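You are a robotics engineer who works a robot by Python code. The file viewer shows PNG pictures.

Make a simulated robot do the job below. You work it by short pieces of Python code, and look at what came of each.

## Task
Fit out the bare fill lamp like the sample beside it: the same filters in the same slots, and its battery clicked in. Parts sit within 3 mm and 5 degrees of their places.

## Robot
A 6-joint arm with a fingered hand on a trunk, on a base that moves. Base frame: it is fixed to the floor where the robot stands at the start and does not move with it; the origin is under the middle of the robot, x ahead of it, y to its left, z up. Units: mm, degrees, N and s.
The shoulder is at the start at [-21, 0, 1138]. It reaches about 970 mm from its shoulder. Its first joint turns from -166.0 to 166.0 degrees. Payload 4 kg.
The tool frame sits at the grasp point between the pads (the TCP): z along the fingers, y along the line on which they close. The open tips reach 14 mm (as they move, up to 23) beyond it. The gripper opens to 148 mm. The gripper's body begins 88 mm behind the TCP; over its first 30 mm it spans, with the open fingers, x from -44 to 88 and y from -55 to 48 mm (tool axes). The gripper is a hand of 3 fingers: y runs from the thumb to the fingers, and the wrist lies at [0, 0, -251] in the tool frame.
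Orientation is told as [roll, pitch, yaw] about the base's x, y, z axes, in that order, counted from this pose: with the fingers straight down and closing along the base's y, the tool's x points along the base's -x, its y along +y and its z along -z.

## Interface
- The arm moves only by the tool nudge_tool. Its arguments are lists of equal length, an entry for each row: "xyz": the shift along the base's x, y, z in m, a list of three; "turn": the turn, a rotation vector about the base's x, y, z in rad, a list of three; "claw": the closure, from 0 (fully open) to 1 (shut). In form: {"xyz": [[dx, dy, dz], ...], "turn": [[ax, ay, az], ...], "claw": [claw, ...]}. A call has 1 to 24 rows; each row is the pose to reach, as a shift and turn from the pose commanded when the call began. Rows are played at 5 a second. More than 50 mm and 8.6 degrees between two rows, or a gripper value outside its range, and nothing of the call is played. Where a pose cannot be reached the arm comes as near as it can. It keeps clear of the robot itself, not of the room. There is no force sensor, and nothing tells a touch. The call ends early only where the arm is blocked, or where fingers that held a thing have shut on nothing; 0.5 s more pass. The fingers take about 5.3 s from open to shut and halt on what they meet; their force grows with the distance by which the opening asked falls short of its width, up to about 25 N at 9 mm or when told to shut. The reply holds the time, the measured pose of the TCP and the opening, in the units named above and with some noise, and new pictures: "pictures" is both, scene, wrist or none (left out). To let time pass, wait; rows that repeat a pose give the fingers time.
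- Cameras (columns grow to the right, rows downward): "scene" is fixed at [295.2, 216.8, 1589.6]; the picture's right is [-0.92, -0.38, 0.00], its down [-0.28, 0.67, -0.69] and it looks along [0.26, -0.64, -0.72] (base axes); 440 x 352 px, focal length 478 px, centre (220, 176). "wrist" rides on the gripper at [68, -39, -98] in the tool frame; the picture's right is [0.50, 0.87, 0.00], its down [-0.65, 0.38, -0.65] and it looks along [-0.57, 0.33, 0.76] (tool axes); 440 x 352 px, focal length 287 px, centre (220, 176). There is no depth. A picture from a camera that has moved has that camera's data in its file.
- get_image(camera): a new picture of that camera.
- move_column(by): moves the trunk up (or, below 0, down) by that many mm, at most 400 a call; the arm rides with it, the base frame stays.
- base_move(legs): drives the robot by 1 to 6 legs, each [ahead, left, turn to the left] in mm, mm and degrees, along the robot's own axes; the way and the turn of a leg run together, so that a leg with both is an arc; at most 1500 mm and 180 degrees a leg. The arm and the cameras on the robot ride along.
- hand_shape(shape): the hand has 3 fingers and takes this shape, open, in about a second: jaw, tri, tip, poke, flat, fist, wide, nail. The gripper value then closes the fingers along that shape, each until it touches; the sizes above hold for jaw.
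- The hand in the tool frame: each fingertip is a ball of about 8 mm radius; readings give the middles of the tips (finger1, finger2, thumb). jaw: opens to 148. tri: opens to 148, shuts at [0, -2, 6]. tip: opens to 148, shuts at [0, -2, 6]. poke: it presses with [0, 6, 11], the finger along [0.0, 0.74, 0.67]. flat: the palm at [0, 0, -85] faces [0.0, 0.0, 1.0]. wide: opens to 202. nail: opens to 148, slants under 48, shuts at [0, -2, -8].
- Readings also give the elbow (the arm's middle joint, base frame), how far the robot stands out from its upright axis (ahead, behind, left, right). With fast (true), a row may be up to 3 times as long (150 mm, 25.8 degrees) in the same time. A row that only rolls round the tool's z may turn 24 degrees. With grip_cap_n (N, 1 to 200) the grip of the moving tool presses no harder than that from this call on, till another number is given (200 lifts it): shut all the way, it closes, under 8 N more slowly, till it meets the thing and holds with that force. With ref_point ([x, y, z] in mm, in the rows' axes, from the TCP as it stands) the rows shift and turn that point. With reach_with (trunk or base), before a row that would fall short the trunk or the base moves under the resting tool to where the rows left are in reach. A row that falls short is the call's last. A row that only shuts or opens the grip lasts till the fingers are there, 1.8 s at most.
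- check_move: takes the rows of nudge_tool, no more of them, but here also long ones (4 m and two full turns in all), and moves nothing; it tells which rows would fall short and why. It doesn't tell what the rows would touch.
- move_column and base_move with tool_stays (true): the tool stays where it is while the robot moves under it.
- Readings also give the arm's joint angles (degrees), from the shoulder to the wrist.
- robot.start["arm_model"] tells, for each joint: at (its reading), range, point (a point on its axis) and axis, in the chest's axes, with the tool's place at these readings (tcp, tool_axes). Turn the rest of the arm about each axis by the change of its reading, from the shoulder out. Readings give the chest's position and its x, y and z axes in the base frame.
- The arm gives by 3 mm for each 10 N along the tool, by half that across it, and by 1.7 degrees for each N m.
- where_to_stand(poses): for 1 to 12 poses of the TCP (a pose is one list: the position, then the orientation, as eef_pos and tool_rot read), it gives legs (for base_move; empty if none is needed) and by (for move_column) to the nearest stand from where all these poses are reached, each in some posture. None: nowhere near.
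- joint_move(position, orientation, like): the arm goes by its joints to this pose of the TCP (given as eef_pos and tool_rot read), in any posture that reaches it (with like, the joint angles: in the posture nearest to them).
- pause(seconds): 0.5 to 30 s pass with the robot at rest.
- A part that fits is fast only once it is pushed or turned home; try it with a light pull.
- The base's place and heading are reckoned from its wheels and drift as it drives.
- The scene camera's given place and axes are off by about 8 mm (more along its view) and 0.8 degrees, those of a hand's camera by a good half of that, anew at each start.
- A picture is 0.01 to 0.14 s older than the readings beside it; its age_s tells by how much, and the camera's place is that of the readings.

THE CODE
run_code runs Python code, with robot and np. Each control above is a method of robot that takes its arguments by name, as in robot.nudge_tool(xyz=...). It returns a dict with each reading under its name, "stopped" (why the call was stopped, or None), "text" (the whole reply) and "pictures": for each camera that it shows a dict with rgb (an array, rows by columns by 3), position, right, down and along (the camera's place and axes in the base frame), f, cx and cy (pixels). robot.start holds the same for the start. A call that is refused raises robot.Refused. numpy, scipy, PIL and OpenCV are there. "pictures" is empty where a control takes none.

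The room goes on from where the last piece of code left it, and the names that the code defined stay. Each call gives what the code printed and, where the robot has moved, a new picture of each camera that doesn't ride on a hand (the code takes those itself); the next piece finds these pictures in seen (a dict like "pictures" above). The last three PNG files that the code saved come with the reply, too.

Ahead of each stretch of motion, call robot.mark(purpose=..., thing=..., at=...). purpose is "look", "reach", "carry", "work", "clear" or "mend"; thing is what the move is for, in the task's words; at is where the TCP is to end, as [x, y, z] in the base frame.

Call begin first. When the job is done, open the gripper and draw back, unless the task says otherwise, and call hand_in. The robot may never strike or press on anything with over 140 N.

Request:
begin()

```text
The code runs in /workdir/runs/start0.
clock: 0.0
eef_pos: [244.7, -243.0, 1143.1]
tool_rot: [0.0, 0.0, -0.1]
opening: 147.8
shape: jaw
fingertips: [[70.4, 40.8, 6.1], [-71.6, 40.8, 5.7], [0.3, -82.2, 5.9]]
joint angles: [46.3, -5.6, 0.0, 116.8, 5.5, 64.1, -138.5]
elbow: [24.7, -1.7, 1512.9]
trunk travel left (down, up): [-286.0, 31.0]
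robot x, y, heading: [0.9, 1.1, -0.1]
stands out: [328.0, 269.0, 361.0, 335.0]
chest position: [-49.6, -0.9, 1142.1]
chest axes: [[0.9929, 0.0, -0.1187], [0.0, 1.0, 0.0], [0.1187, 0.0, 0.9929]]
at 0 s; pictures: scene
```

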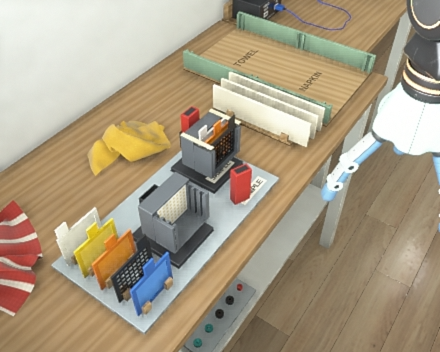

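```python
from PIL import Image
import json
print({k:v for k,v in robot.start.items() if k not in('pictures',)})
s=robot.get_image(camera='scene'); w=robot.get_image(camera='wrist')
print(s['text']); 
S0=s['pictures']['scene']; W0=w['pictures']['wrist']
for p in (S0,W0): print({k:v for k,v in p.items() if k!='rgb'})
Image.fromarray(S0['rgb']).resize((1320,1056),Image.LANCZOS).save('s.png')
Image.fromarray(W0['rgb']).resize((1320,1056),Image.LANCZOS).save('w.png')
```

```text
{'stopped': None, 'text': 'clock: 0.0\neef_pos: [244.7, -243.0, 1143.1]\ntool_rot: [0.0, 0.0, -0.1]\nopening: 147.8\nshape: jaw\nfingertips: [[70.4, 40.8, 6.1], [-71.6, 40.8, 5.7], [0.3, -82.2, 5.9]]\njoint angles: [46.3, -5.6, 0.0, 116.8, 5.5, 64.1, -138.5]\nelbow: [24.7, -1.7, 1512.9]\ntrunk travel left (down, up): [-286.0, 31.0]\nrobot x, y, heading: [0.9, 1.1, -0.1]\nstands out: [328.0, 269.0, 361.0, 335.0]\nchest position: [-49.6, -0.9, 1142.1]\nchest axes: [[0.9929, 0.0, -0.1187], [0.0, 1.0, 0.0], [0.1187, 0.0, 0.9929]]', 'clock': 0.0, 'eef_pos': [244.7, -243.0, 1143.1], 'tool_rot': [0.0, 0.0, -0.1], 'opening': 147.8, 'shape': 'jaw', 'fingertips': [[70.4, 40.8, 6.1], [-71.6, 40.8, 5.7], [0.3, -82.2, 5.9]], 'joint angles': [46.3, -5.6, 0.0, 116.8, 5.5, 64.1, -138.5], 'elbow': [24.7, -1.7, 1512.9], 'trunk travel left (down, up)': [-286.0, 31.0], 'robot x, y, heading': [0.9, 1.1, -0.1], 'stands out': [328.0, 269.0, 361.0, 335.0], 'chest position': [-49.6, -0.9, 1142.1], 'chest axes': [[0.9929, 0.0, -0.1187], [0.0, 1.0, 0.0], [0.1187, 0.0, 0.9929]], 'arm_model': {'at': [46.28, -5.61, 0.0, 116.83, 5.49, 64.14, -138.48], 'range': [[-164.0, 164.0], [-84.0, 118.0], [0.0, 0.0], [2.0, 147.0], [-164.0, 164.0], [-115.0, 115.0], [-172.0, 172.0]], 'point': [[30.0, 0.0, -167.5], [30.0, 0.0, 0.0], [22.4, 7.9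, 111.8], [30.9, -0.9, 376.3], [111.6, -85.3, 371.7], [263.1, -243.7, 286.7], [271.4, -243.7, 217.2]], 'axis': [[0.0, 0.0, -1.0], [0.7227, 0.6912, 0.0], [0.0, 0.0, 0.0], [0.7227, 0.6912, 0.0], [0.6443, -0.6737, -0.362], [0.7433, 0.663, 0.0892], [0.1192, -0.0001, -0.9929]], 'slides': [False, False, False, False, False, False, False], 'tcp': [292.9, -243.7, 37.8], 'tool_axes': [[-0.9929, -0.0001, -0.1192], [-0.0001, 1.0, -0.0001], [0.1192, -0.0001, -0.9929]]}}
taken
{'position': array([ 295.2,  216.8, 1589.6]), 'right': array([-0.924 , -0.3825,  0.    ]), 'down': array([-0.2759,  0.6665, -0.6926]), 'along': array([ 0.2649, -0.64  , -0.7213]), 'f': 478.0, 'cx': 220.0, 'cy': 176.0, 'age_s': 0.106}
{'position': array([ 175.4, -282.7, 1243.3]), 'right': array([-0.5008,  0.8656, -0.0013]), 'down': array([0.6544, 0.3797, 0.6539]), 'along': array([ 0.5664,  0.3266, -0.7566]), 'f': 287.3, 'cx': 220.0, 'cy': 176.0, 'age_s': 0.086}
at 0 s; pictures: s.png, w.png
```

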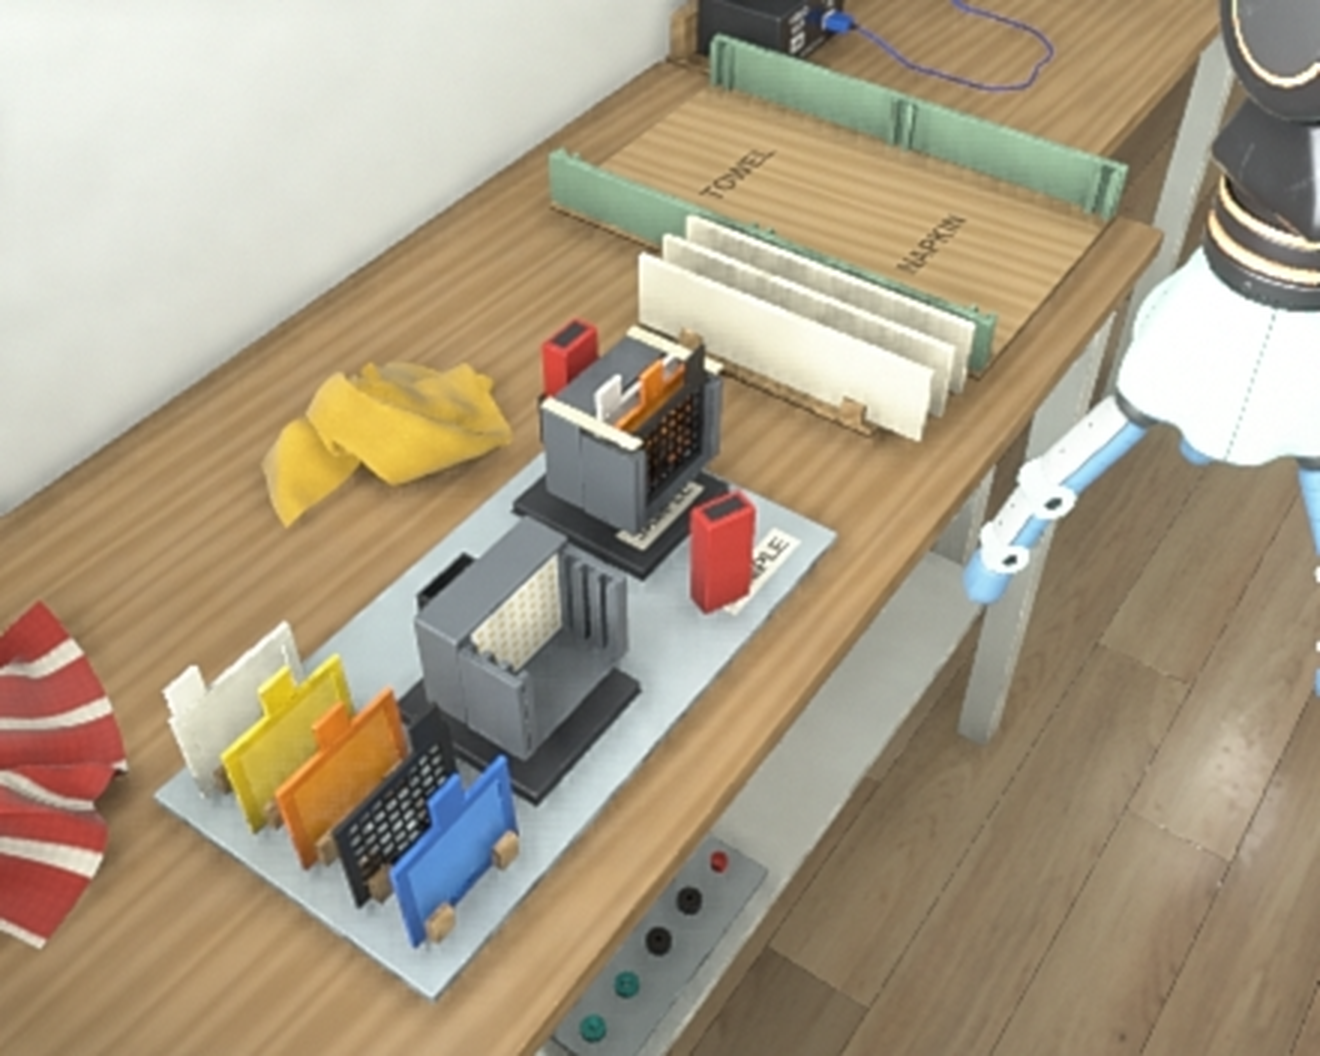

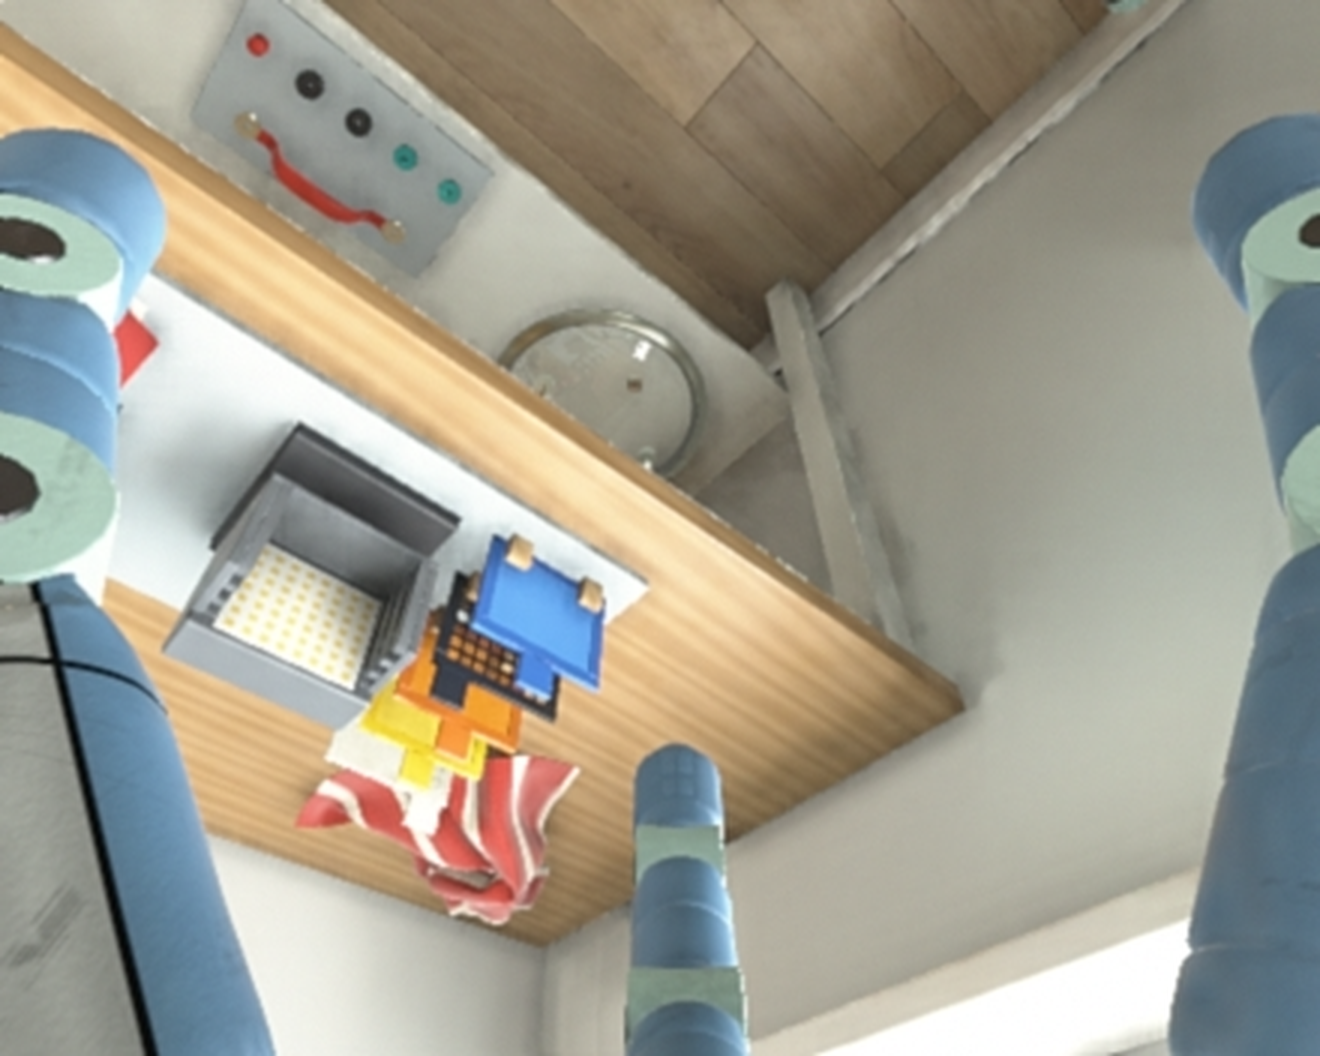

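```python
import cv2
from PIL import ImageDraw
from scipy.spatial.transform import Rotation as Rot
def grab(cam,n=8):
    ps=[robot.get_image(camera=cam)['pictures'][cam] for _ in range(n)]
    p=dict(ps[-1]); p['rgb']=np.mean([q['rgb'].astype(float) for q in ps],0)
    for k in('position','right','down','along'): p[k]=np.mean([q[k] for q in ps],0)
    return p
def crop(p,box,name,sc=None,grid=10,marks=None,lines=None,gamma=1.0):
    x0,y0,x1,y1=box
    if sc is None: sc=int(min(1300/(x1-x0),1100/(y1-y0)))
    a=np.clip(p['rgb'],0,255)
    a=(255*(a/255)**gamma).astype(np.uint8)
    im=Image.fromarray(a).crop(box).resize(((x1-x0)*sc,(y1-y0)*sc),Image.BICUBIC)
    d=ImageDraw.Draw(im)
    # continuous coords: pixel i covers [i,i+1]
    if grid:
        for x in range((x0//grid+1)*grid,x1,grid):
            d.line([((x-x0)*sc,0),((x-x0)*sc,8)],fill=(255,0,255)); d.text(((x-x0)*sc+2,8),str(x),fill=(255,0,255))
            for y in range((y0//grid+1)*grid,y1,grid):
                d.ellipse([(x-x0)*sc-1,(y-y0)*sc-1,(x-x0)*sc+1,(y-y0)*sc+1],fill=(255,0,255))
        for y in range((y0//grid+1)*grid,y1,grid):
            d.line([(0,(y-y0)*sc),(8,(y-y0)*sc)],fill=(255,0,255)); d.text((10,(y-y0)*sc-4),str(y),fill=(255,0,255))
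    if marks is not None:
        for P in marks:
            u,v=proj(p,P); u=(u-x0)*sc; v=(v-y0)*sc
            d.line([(u-5,v),(u+5,v)],fill=(0,255,0)); d.line([(u,v-5),(u,v+5)],fill=(0,255,0))
    if lines is not None:
        for L in lines:
            a=proj(p,L[0]); b=proj(p,L[1])
            d.line([((a[0]-x0)*sc,(a[1]-y0)*sc),((b[0]-x0)*sc,(b[1]-y0)*sc)],fill=L[2] if len(L)>2 else (0,255,0))
    im.save(name)
def proj(p,P):
    d=np.asarray(P,float)-p['position']
    z=d@p['along']
    return np.array([p['cx']+p['f']*(d@p['right'])/z, p['cy']+p['f']*(d@p['down'])/z])
def ray(p,uv):
    r=p['along']+p['right']*(uv[0]-p['cx'])/p['f']+p['down']*(uv[1]-p['cy'])/p['f']
    return r/np.linalg.norm(r)
def onz(p,uv,z):
    r=ray(p,uv); return p['position']+r*(z-p['position'][2])/r[2]
def tri(obs):
    A=np.zeros((3,3)); b=np.zeros(3)
    for p,uv in obs:
        r=ray(p,uv); M=np.eye(3)-np.outer(r,r); A+=M; b+=M@p['position']
    X=np.linalg.solve(A,b)
    return X,[np.round(proj(p,X)-np.array(uv),1) for p,uv in obs]
np.set_printoptions(precision=2,suppress=True)
S0=grab('scene',16); W0=grab('wrist',16)
crop(S0,(160,95,290,215),'a.png',gamma=0.8)
crop(S0,(120,165,230,275),'b.png',gamma=0.8)
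crop(S0,(45,195,190,340),'c.png',gamma=0.9)
print(robot.get_image(camera='scene').keys())
```

```text
dict_keys(['stopped', 'text', 'taken', 'pictures'])
at 0 s; pictures: a.png, b.png, c.png
```

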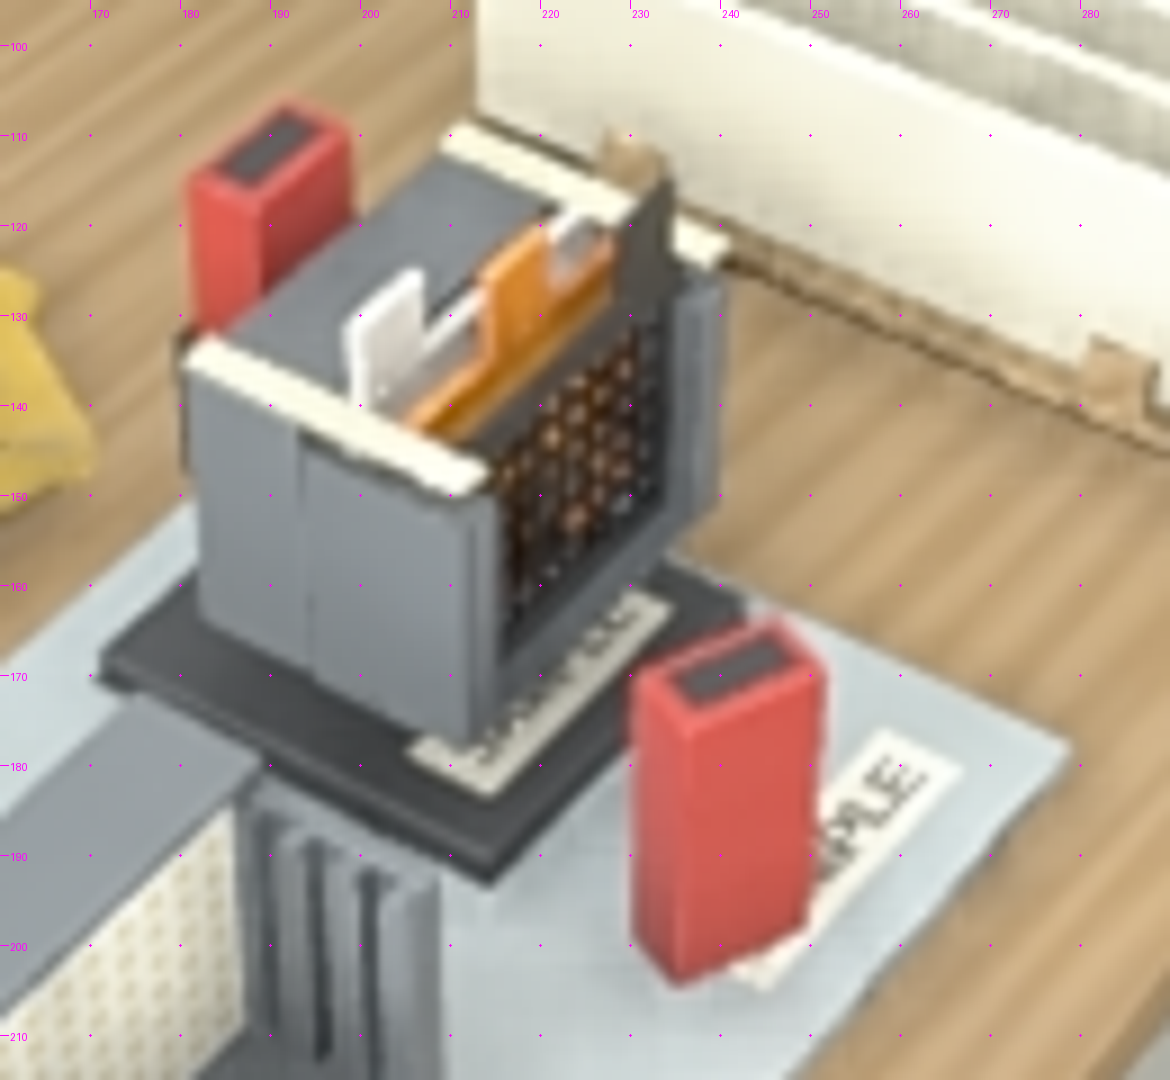

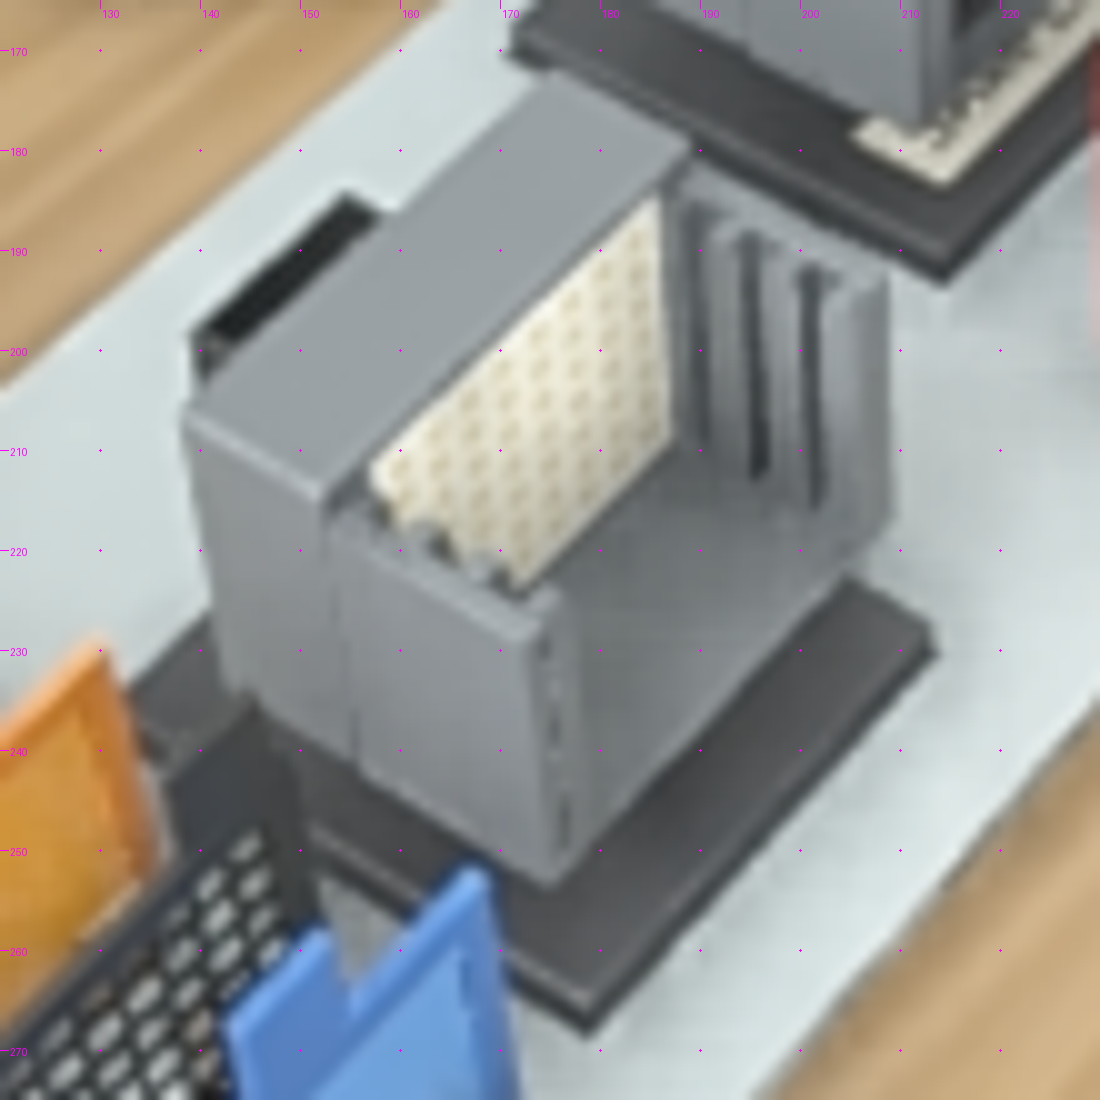

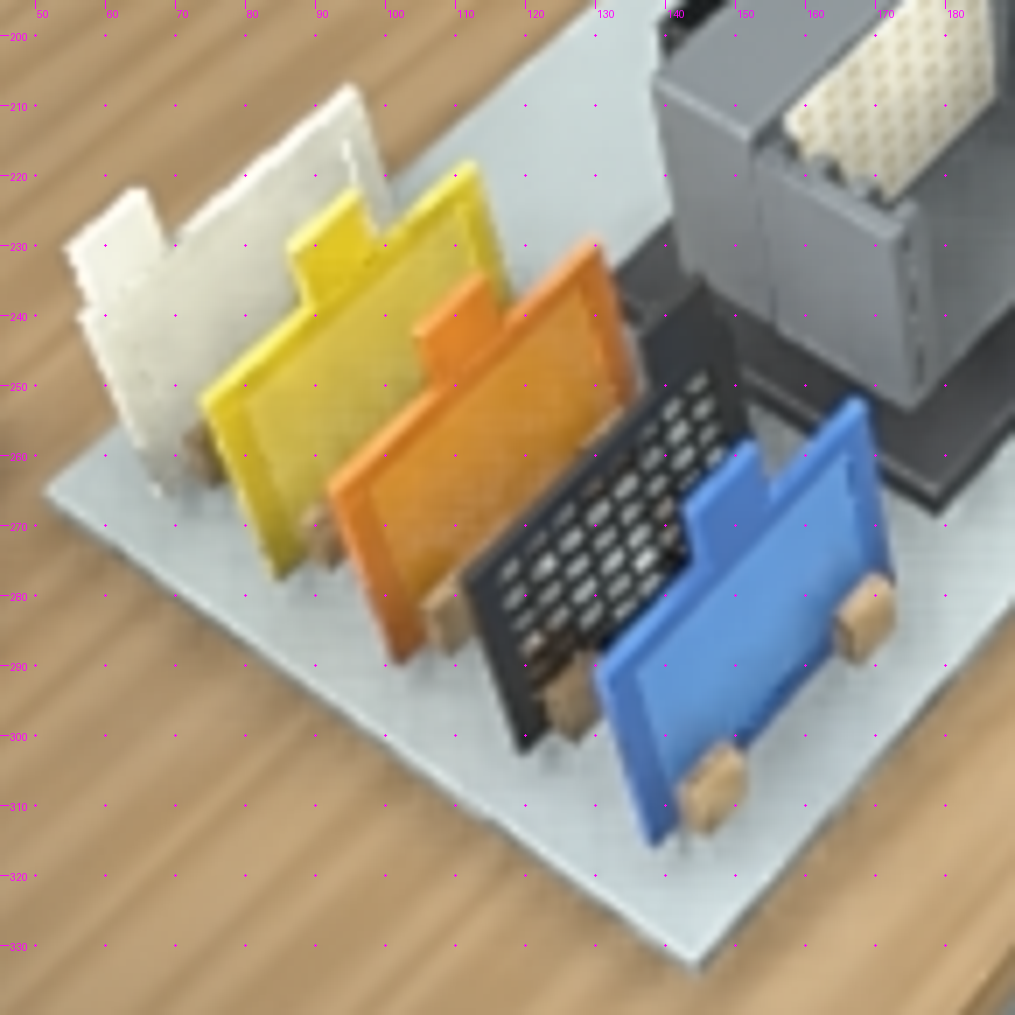

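```python
crop(W0,(45,130,165,250),'a.png',gamma=0.9)
crop(W0,(100,170,225,290),'b.png',gamma=1.3)
crop(W0,(20,80,90,150),'c.png',gamma=1.3)
```

```text
at 0 s; pictures: a.png, b.png, c.png
```

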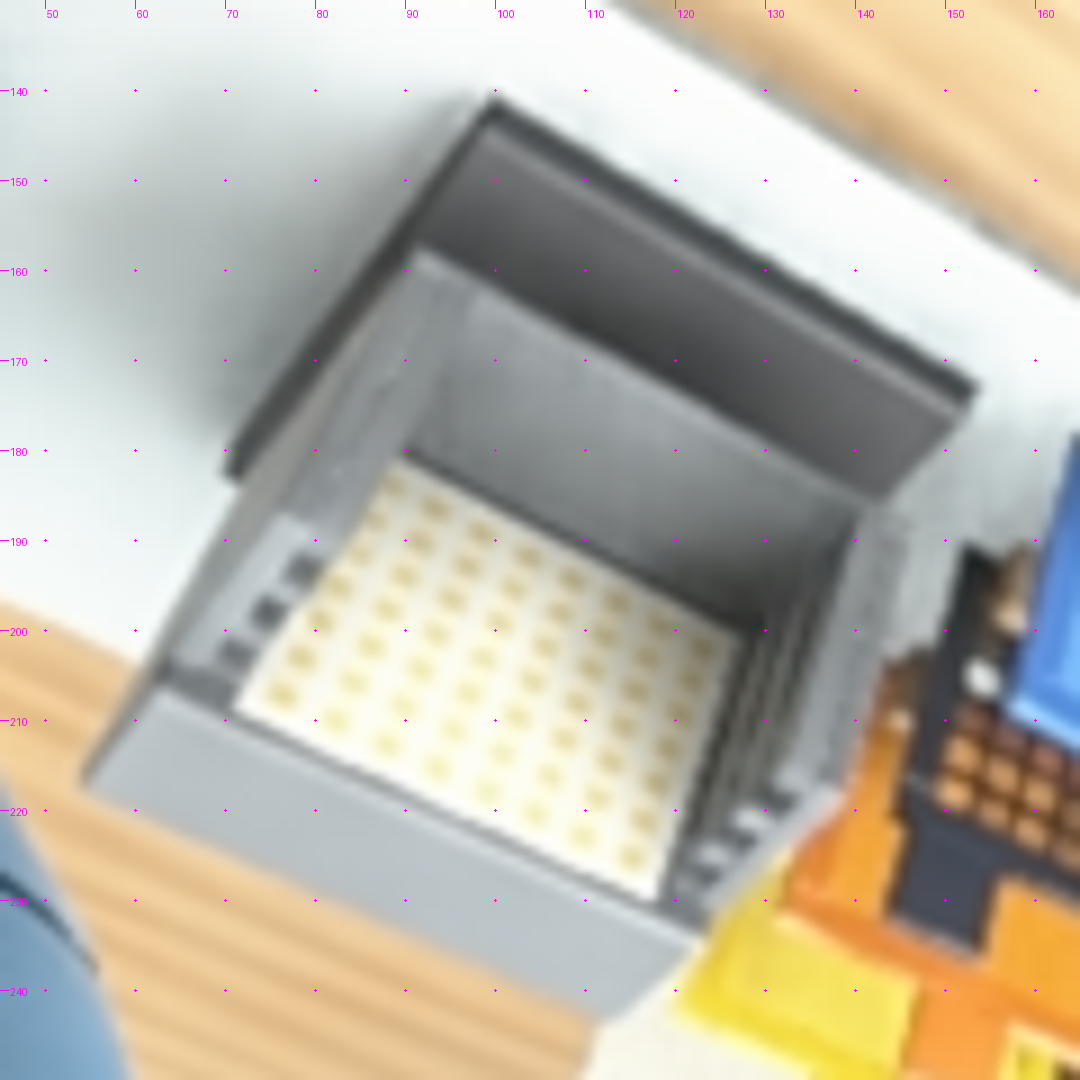

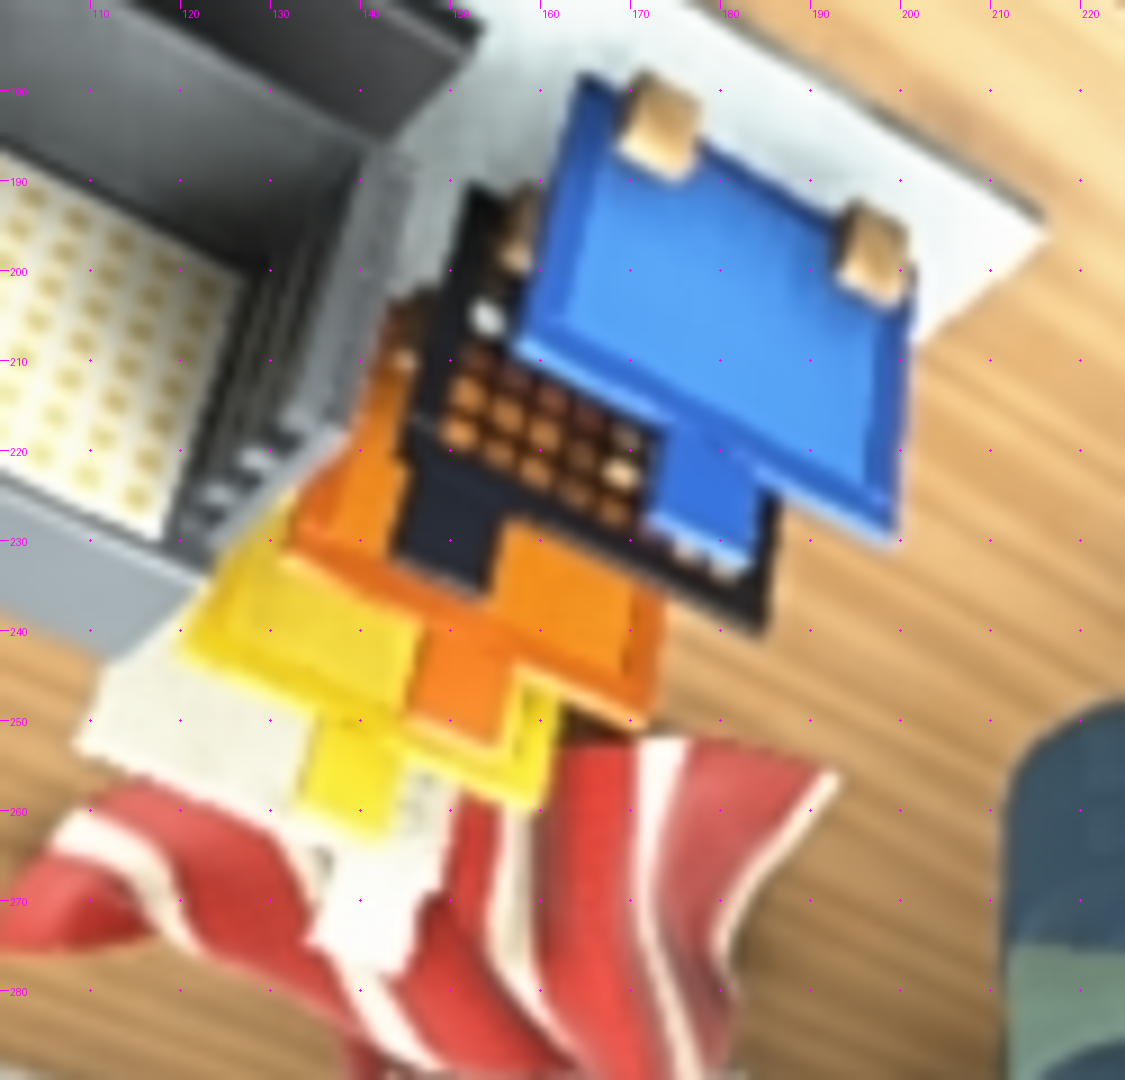

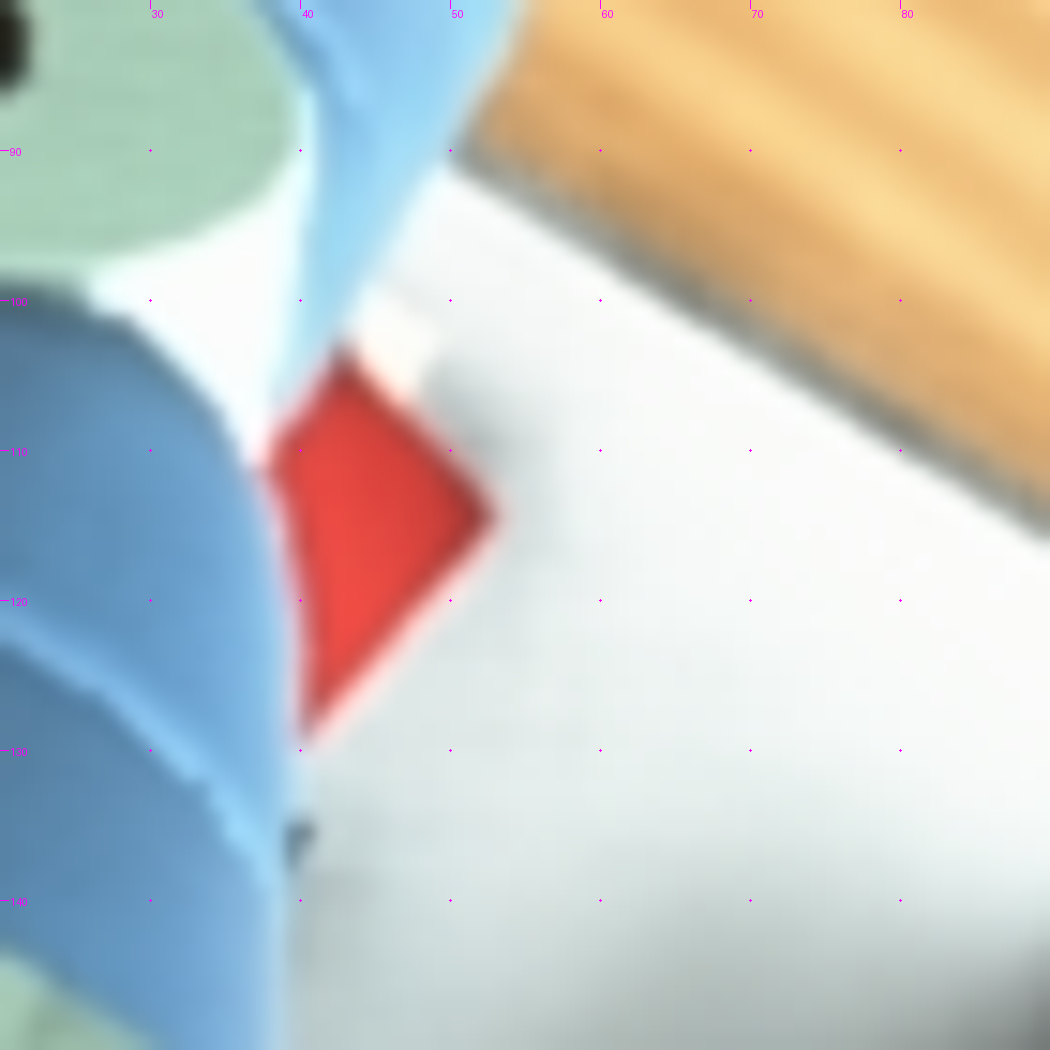

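```python
C={'mat':((144.5,333),(216.5,196)),
'base f+':((178.7,268.8),(153.8,173)),'base f-':((214,230.5),(99.8,140.5)),
'top b-':((175,172),(54,217)),'top f-':((189,179.5),(63,206.5)),'top f+':((152,214.5),(123,234.5)),'top b+':((138,206.5),(112.5,244)),
'rail f+':((173,228.7),(138.3,218)),'rail f-':((208.7,192.3),(76,186.5)),
'blue-':((167.5,251.5),(157,208.5)),'blue+':((130.5,291),(199.5,230.3)),'bluebot+':((138.5,316),(201.5,199.5)),
'bluetab-':((152,258),(171.7,227.7)),'bluetab+':((142.7,267),(183,232.7)),
'or-':((129.7,229),(131.3,231.7)),'or+':((92.3,264.5),(171.7,251)),
'ortab-':((113.5,234),(145,249.7)),'ortab+':((104.3,242.7),(155.7,254)),
'ye-':((112,218),(119.5,242.3)),'ye+':((74,252.3),(159.5,260)),
'bk+':((111,277.7),(184.7,240.7)),'bktab-':((145.3,234.3),(143.3,232.3)),'bktab+':((136,243.3),(154,236.7)),
'wh-':((95,207.3),(108.3,252.7)),'whtab+':((54.5,230.3),(144.7,278)),'whtab-':((65,221.7),(134,274.5)),
'batbot':((235.3,204.7),(53,114.5)),'batbot2':((249.7,198),(43,103))}
for k,(a,b) in C.items(): print(k,*tri([(S0,a),(W0,b)]))
print(proj(S0,[244.7+71.6,-243+40.8,1143.1-5.7]))
crop(S0,(300,110,440,250),'a.png',marks=[[244.7+71.6,-243+40.8,1143.1-5.7],[244.7-70.4,-243+40.8,1143.1-5.7]])
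```

```text
mat [554.06 -76.21 812.56] [array([1.1, 1.9]), array([-1.4,  1.1])]
base f+ [ 557.3  -214.3   814.14] [array([0.5, 1. ]), array([-0.9,  0.6])]
base f- [ 532.6  -325.21  813.59] [array([0.1, 0.1]), array([-0.1,  0. ])]
top b- [ 618.06 -339.01  935.52] [array([0.1, 0.6]), array([-0.8,  0.4])]
top f- [ 584.83 -331.16  935.63] [array([0.2, 0.7]), array([-0.8,  0.4])]
top f+ [ 608.15 -228.59  935.41] [array([0.4, 1.3]), array([-1.2,  0.8])]
top b+ [ 640.58 -235.94  936.46] [array([0.1, 0.5]), array([-0.5,  0.3])]
rail f+ [ 562.6  -219.05  928.33] [array([0.5, 1.5]), array([-1.4,  1. ])]
rail f- [ 541.47 -323.88  925.95] [array([0.2, 0.5]), array([-0.7,  0.4])]
blue- [ 562.24 -192.25  895.2 ] [array([0.7, 1.7]), array([-1.5,  1.1])]
blue+ [581.27 -98.63 895.02] [array([1.3, 2.8]), array([-2.1,  1.6])]
bluebot+ [578.54 -99.28 813.62] [array([1., 2.]), array([-1.4,  1.1])]
bluetab- [ 571.06 -156.85  918.22] [array([0.8, 1.9]), array([-1.6,  1.2])]
bluetab+ [ 575.24 -133.97  918.73] [array([1.2, 2.8]), array([-2.2,  1.7])]
or- [ 648.56 -210.32  895.  ] [array([0.5, 1.5]), array([-1.3,  0.9])]
or+ [ 667.24 -117.9   896.7 ] [array([0.8, 2.2]), array([-1.6,  1.2])]
ortab- [ 656.36 -174.75  919.25] [array([0.5, 1.7]), array([-1.4,  1. ])]
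ortab+ [ 660.26 -151.89  919.53] [array([0.7, 2.2]), array([-1.7,  1.3])]
ye- [ 691.63 -219.84  895.78] [array([0.4, 1.3]), array([-1.1,  0.8])]
ye+ [ 710.69 -127.11  896.63] [array([0.7, 2.1]), array([-1.5,  1.2])]
bk+ [ 624.92 -108.7   894.58] [array([0.9, 2.3]), array([-1.7,  1.3])]
bktab- [ 605.62 -195.99  919.48] [array([0.4, 1.2]), array([-1.1,  0.8])]
bktab+ [ 611.7  -173.96  917.22] [array([0.5, 1.5]), array([-1.3,  0.9])]
wh- [ 734.33 -229.24  897.76] [array([0.2, 0.9]), array([-0.8,  0.6])]
whtab+ [ 753.24 -139.9   921.66] [array([0.6, 2.3]), array([-1.7,  1.3])]
whtab- [ 748.96 -164.09  921.61] [array([0.4, 1.5]), array([-1.2,  0.9])]
batbot [ 517.79 -405.53  814.94] [array([-0.1, -0.3]), array([ 0.3, -0.2])]
batbot2 [ 490.19 -417.51  834.39] [array([0.1, 0.2]), array([-0.3,  0.1])]
[332.16 198.4 ]
at 0 s; pictures: a.png
```

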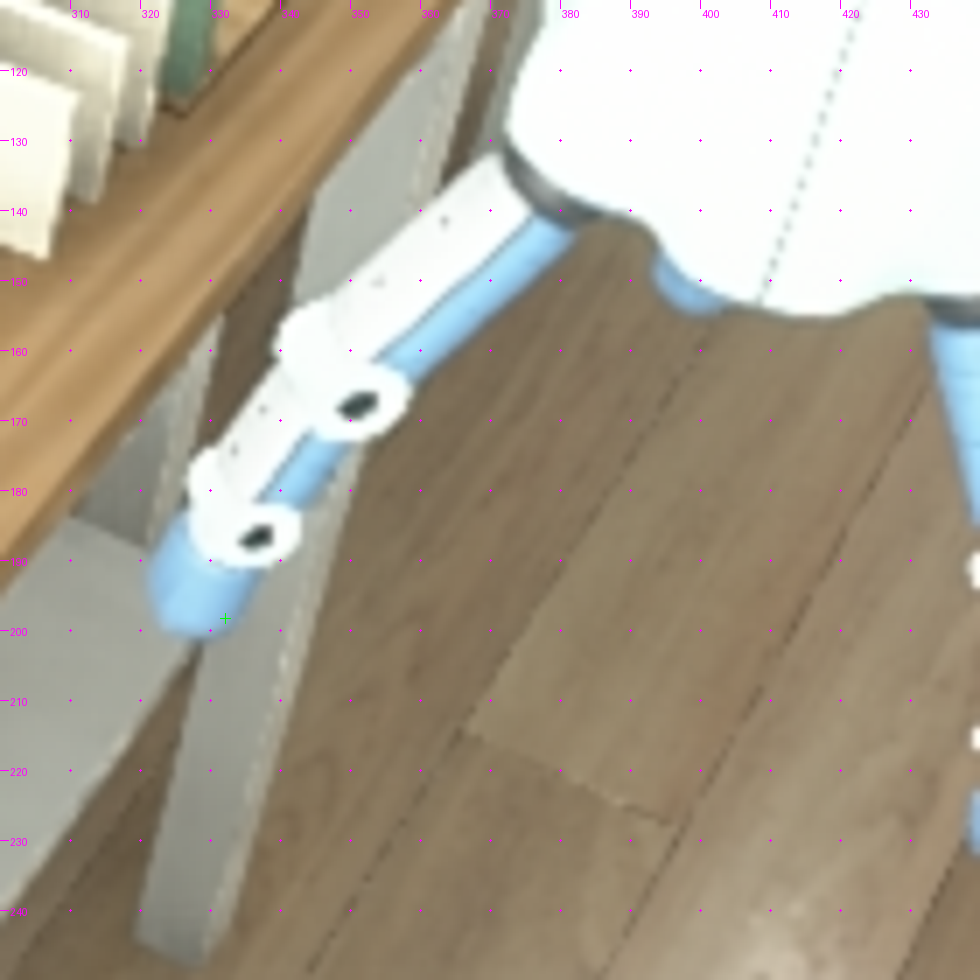

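```python
poses=[[751,-152,918,0,0,-102],[751,-152,1065,0,0,-102],[609,-185,918,0,0,-102],[560,-305,950,0,0,-102],[505,-420,900,0,0,-120],[645,-290,1060,0,0,-102],[645,-290,950,0,0,-102]]
r=robot.where_to_stand(poses=poses); print(r['text'])
p0=np.array([244.7,-243,1143.1])
for P in poses:
    r=robot.check_move(xyz=[list((np.array(P[:3])-p0)/1000)],turn=[[0,0,np.radians(P[5])]],claw=[0.7]); print(P,r['text'])
for i in range(4):
    w=robot.get_image(camera='wrist')['pictures']['wrist']; print(w['position'],w['along'].tolist())
# table edge, legs
for uv in [(386,78),(300,197),(200,320),(180,345)]: print(onz(S0,uv,811))
for uv in [(0,18),(100,80),(321,235)]: print(onz(W0,uv,811))
print('leg',onz(S0,(326,248),0),onz(W0,(262,94),0))
```

```text
legs: [[225.0, -75.0, 0.0]]
by: 0.0
[751, -152, 918, 0, 0, -102] would fall short: row 1 (row 1: the arm is stretched; short by 78.0 mm and 14.0 degrees; no clear posture reaches the last pose from here; it does with the base 200.0 mm ahead and 0.0 to the left; it does with the tool turned by [-6.0, -29.0, 0.0] degrees about the base axes; with reach_with the robot looks for a place from which the rows are in reach)
fingertips at the last pose, as now bent (base frame): [[806.0, -92.0, 913.0], [777.0, -231.0, 913.0], [671.0, -136.0, 913.0]]
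[751, -152, 1065, 0, 0, -102] would fall short: row 1 (row 1: the arm is stretched; short by 97.0 mm and 19.0 degrees; no clear posture reaches the last pose from here; it does with the base 200.0 mm ahead and 0.0 to the left; with reach_with the robot looks for a place from which the rows are in reach)
fingertips at the last pose, as now bent (base frame): [[806.0, -92.0, 1060.0], [777.0, -231.0, 1060.0], [671.0, -136.0, 1060.0]]
[609, -185, 918, 0, 0, -102] every row is in reach
fingertips at the last pose, as now bent (base frame): [[664.0, -125.0, 913.0], [635.0, -264.0, 913.0], [529.0, -169.0, 913.0]]
[560, -305, 950, 0, 0, -102] every row is in reach
fingertips at the last pose, as now bent (base frame): [[615.0, -245.0, 945.0], [586.0, -384.0, 945.0], [480.0, -289.0, 945.0]]
[505, -420, 900, 0, 0, -120] every row is in reach
fingertips at the last pose, as now bent (base frame): [[576.0, -380.0, 895.0], [505.0, -503.0, 895.0], [434.0, -380.0, 895.0]]
[645, -290, 1060, 0, 0, -102] would fall short: row 1 (row 1: the arm is stretched; short by 27.0 mm and 7.0 degrees; no clear posture reaches the last pose from here; it does with the base 100.0 mm ahead and 0.0 to the left; it does with the tool turned by [-6.0, -29.0, 0.0] degrees about the base axes; with reach_with the robot looks for a place from which the rows are in reach)
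fingertips at the last pose, as now bent (base frame): [[700.0, -230.0, 1055.0], [671.0, -369.0, 1055.0], [565.0, -274.0, 1055.0]]
[645, -290, 950, 0, 0, -102] would fall short: row 1 (row 1: the arm is stretched; short by 6.0 mm and 1.0 degrees; no clear posture reaches the last pose from here; it does with the base 100.0 mm ahead and 0.0 to the left; it does with the tool turned by [-3.0, -15.0, 0.0] degrees about the base axes; with reach_with the robot looks for a place from which the rows are in reach)
fingertips at the last pose, as now bent (base frame): [[700.0, -230.0, 945.0], [671.0, -369.0, 945.0], [565.0, -274.0, 945.0]]
[ 175.4 -282.7 1243.3] [0.5664, 0.3266, -0.7566]
[ 175.4 -282.7 1243.3] [0.5664, 0.3266, -0.7566]
[ 175.4 -282.7 1243.3] [0.5664, 0.3266, -0.7566]
[ 175.4 -282.7 1243.3] [0.5664, 0.3266, -0.7566]
[  295.98 -1005.57   811.  ]
[ 396.84 -482.06  811.  ]
[ 479.77 -137.53  811.  ]
[492.37 -83.26 811.  ]
[ 404.11 -493.98  811.  ]
[ 422.44 -354.48  811.  ]
[539.65 209.37 811.  ]
leg [ 330.7  -985.43    0.  ] [579.21 171.66   0.  ]
at 0 s; pictures: scene
```

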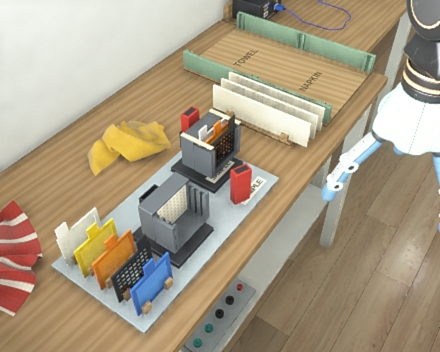

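```python
U=np.array([0.979,-0.203,0]);V=np.array([0.203,0.979,0])
X,e=tri([(S0,(239.5,287)),(W0,(86,15))]);print(X,e,X@U)
X,e=tri([(S0,(198,342.5)),(W0,(149.5,63.5))]);print(X,e,X@U)
zs=X[2]-15
for uv in [(256,308),(310,222)]: P=onz(S0,uv,zs);print('shelf edge',P,P@U)
for uv in [(253,116),(275,93),(370,5)]: P=onz(W0,uv,0);print('wall',P,P@V,P@U)
Sx=dict(S0);Sx['position']=S0['position']+[140,-35,0]
for P in [[751,-152,918],[609,-185,918],[625,-108,814],[562,-219,928],[541,-324,928],[505,-420,900],[645,-290,930]]: print(P,proj(Sx,P))
crop(W0,(300,0,440,80),'a.png')
```

```text
[ 540.44 -527.03  285.82] [array([-0.8, -1.4]), array([ 1.4, -1. ])] 636.0809228695507
[ 584.12 -314.37  282.75] [array([-0.4, -0.7]), array([ 0.5, -0.5])] 635.668490109596
shelf edge [ 467.75 -485.37  267.75] 556.4524156356706
shelf edge [ 403.19 -870.06  267.75] 571.3484525733536
wall [693.44 199.87   0.  ] 336.4434585074081 638.3034727144576
wall [545.43 220.29   0.  ] 326.38295908220897 489.2554252796903
wall [ 83.69 316.5    0.  ] 326.84142407720503 17.686047927683422
[751, -152, 918] [119.64 271.11]
[609, -185, 918] [207.33 283.9 ]
[625, -108, 814] [181.21 351.32]
[562, -219, 928] [242.52 273.25]
[541, -324, 928] [275.19 229.  ]
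[505, -420, 900] [307.9  206.38]
[645, -290, 930] [212.32 224.47]
at 0 s; pictures: a.png
```

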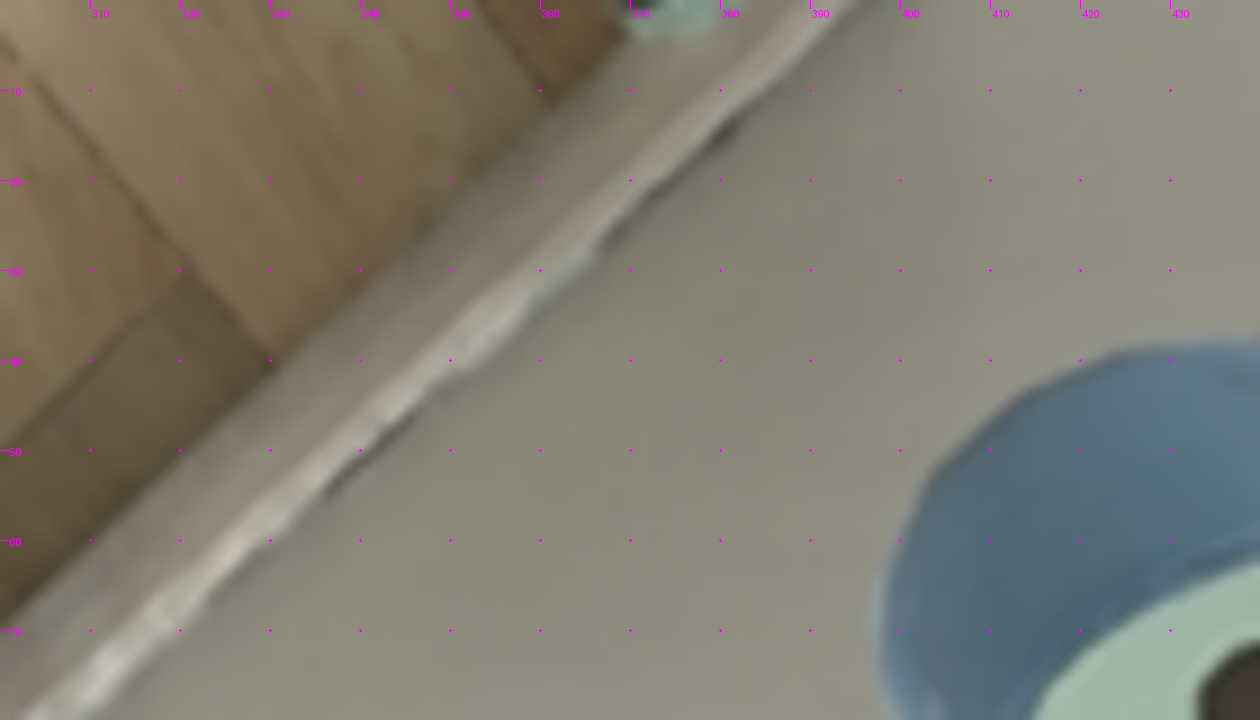

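```python
robot.mark(purpose='reach',thing='black grid filter',at=[395,-303,1143])
r=robot.base_move(legs=[[150,-60,0]]); print(r['text'])
last=r
S1=grab('scene',16); W1=grab('wrist',16); W1['r']=r; W0['r']=robot.start
for p in (S1,W1): print({k:v for k,v in p.items() if k not in('rgb','r')})
crop(S1,(0,0,440,352),'a.png',sc=3,grid=20);crop(W1,(0,0,440,352),'b.png',sc=3,grid=20)
```

```text
clock: 1.8
eef_pos: [394.1, -302.2, 1143.0]
tool_rot: [0.0, 0.0, 0.0]
opening: 147.8
shape: jaw
fingertips: [[70.4, 40.8, 6.1], [-71.6, 40.8, 5.7], [0.3, -82.2, 5.9]]
joint angles: [46.3, -5.6, 0.0, 116.8, 5.5, 64.1, -138.5]
elbow: [175.0, -60.8, 1511.3]
trunk travel left (down, up): [-286.0, 30.0]
robot x, y, heading: [148.0, -57.6, -0.2]
stands out: [328.0, 268.0, 360.0, 335.0]
chest position: [99.1, -59.3, 1142.0]
chest axes: [[0.9929, 0.0012, -0.1193], [-0.0012, 1.0, 0.0002], [0.1193, -0.0001, 0.9929]]
{'position': array([ 295.2,  216.8, 1589.6]), 'right': array([-0.92, -0.38,  0.  ]), 'down': array([-0.28,  0.67, -0.69]), 'along': array([ 0.26, -0.64, -0.72]), 'f': 478.0, 'cx': 220.0, 'cy': 176.0, 'age_s': 0.101}
{'position': array([ 325.8, -341.1, 1242.3]), 'right': array([-0.5 ,  0.87, -0.  ]), 'down': array([0.65, 0.38, 0.65]), 'along': array([ 0.57,  0.33, -0.76]), 'f': 287.3, 'cx': 220.0, 'cy': 176.0, 'age_s': 0.082}
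at 2 s; pictures: scene, a.png, b.png
```

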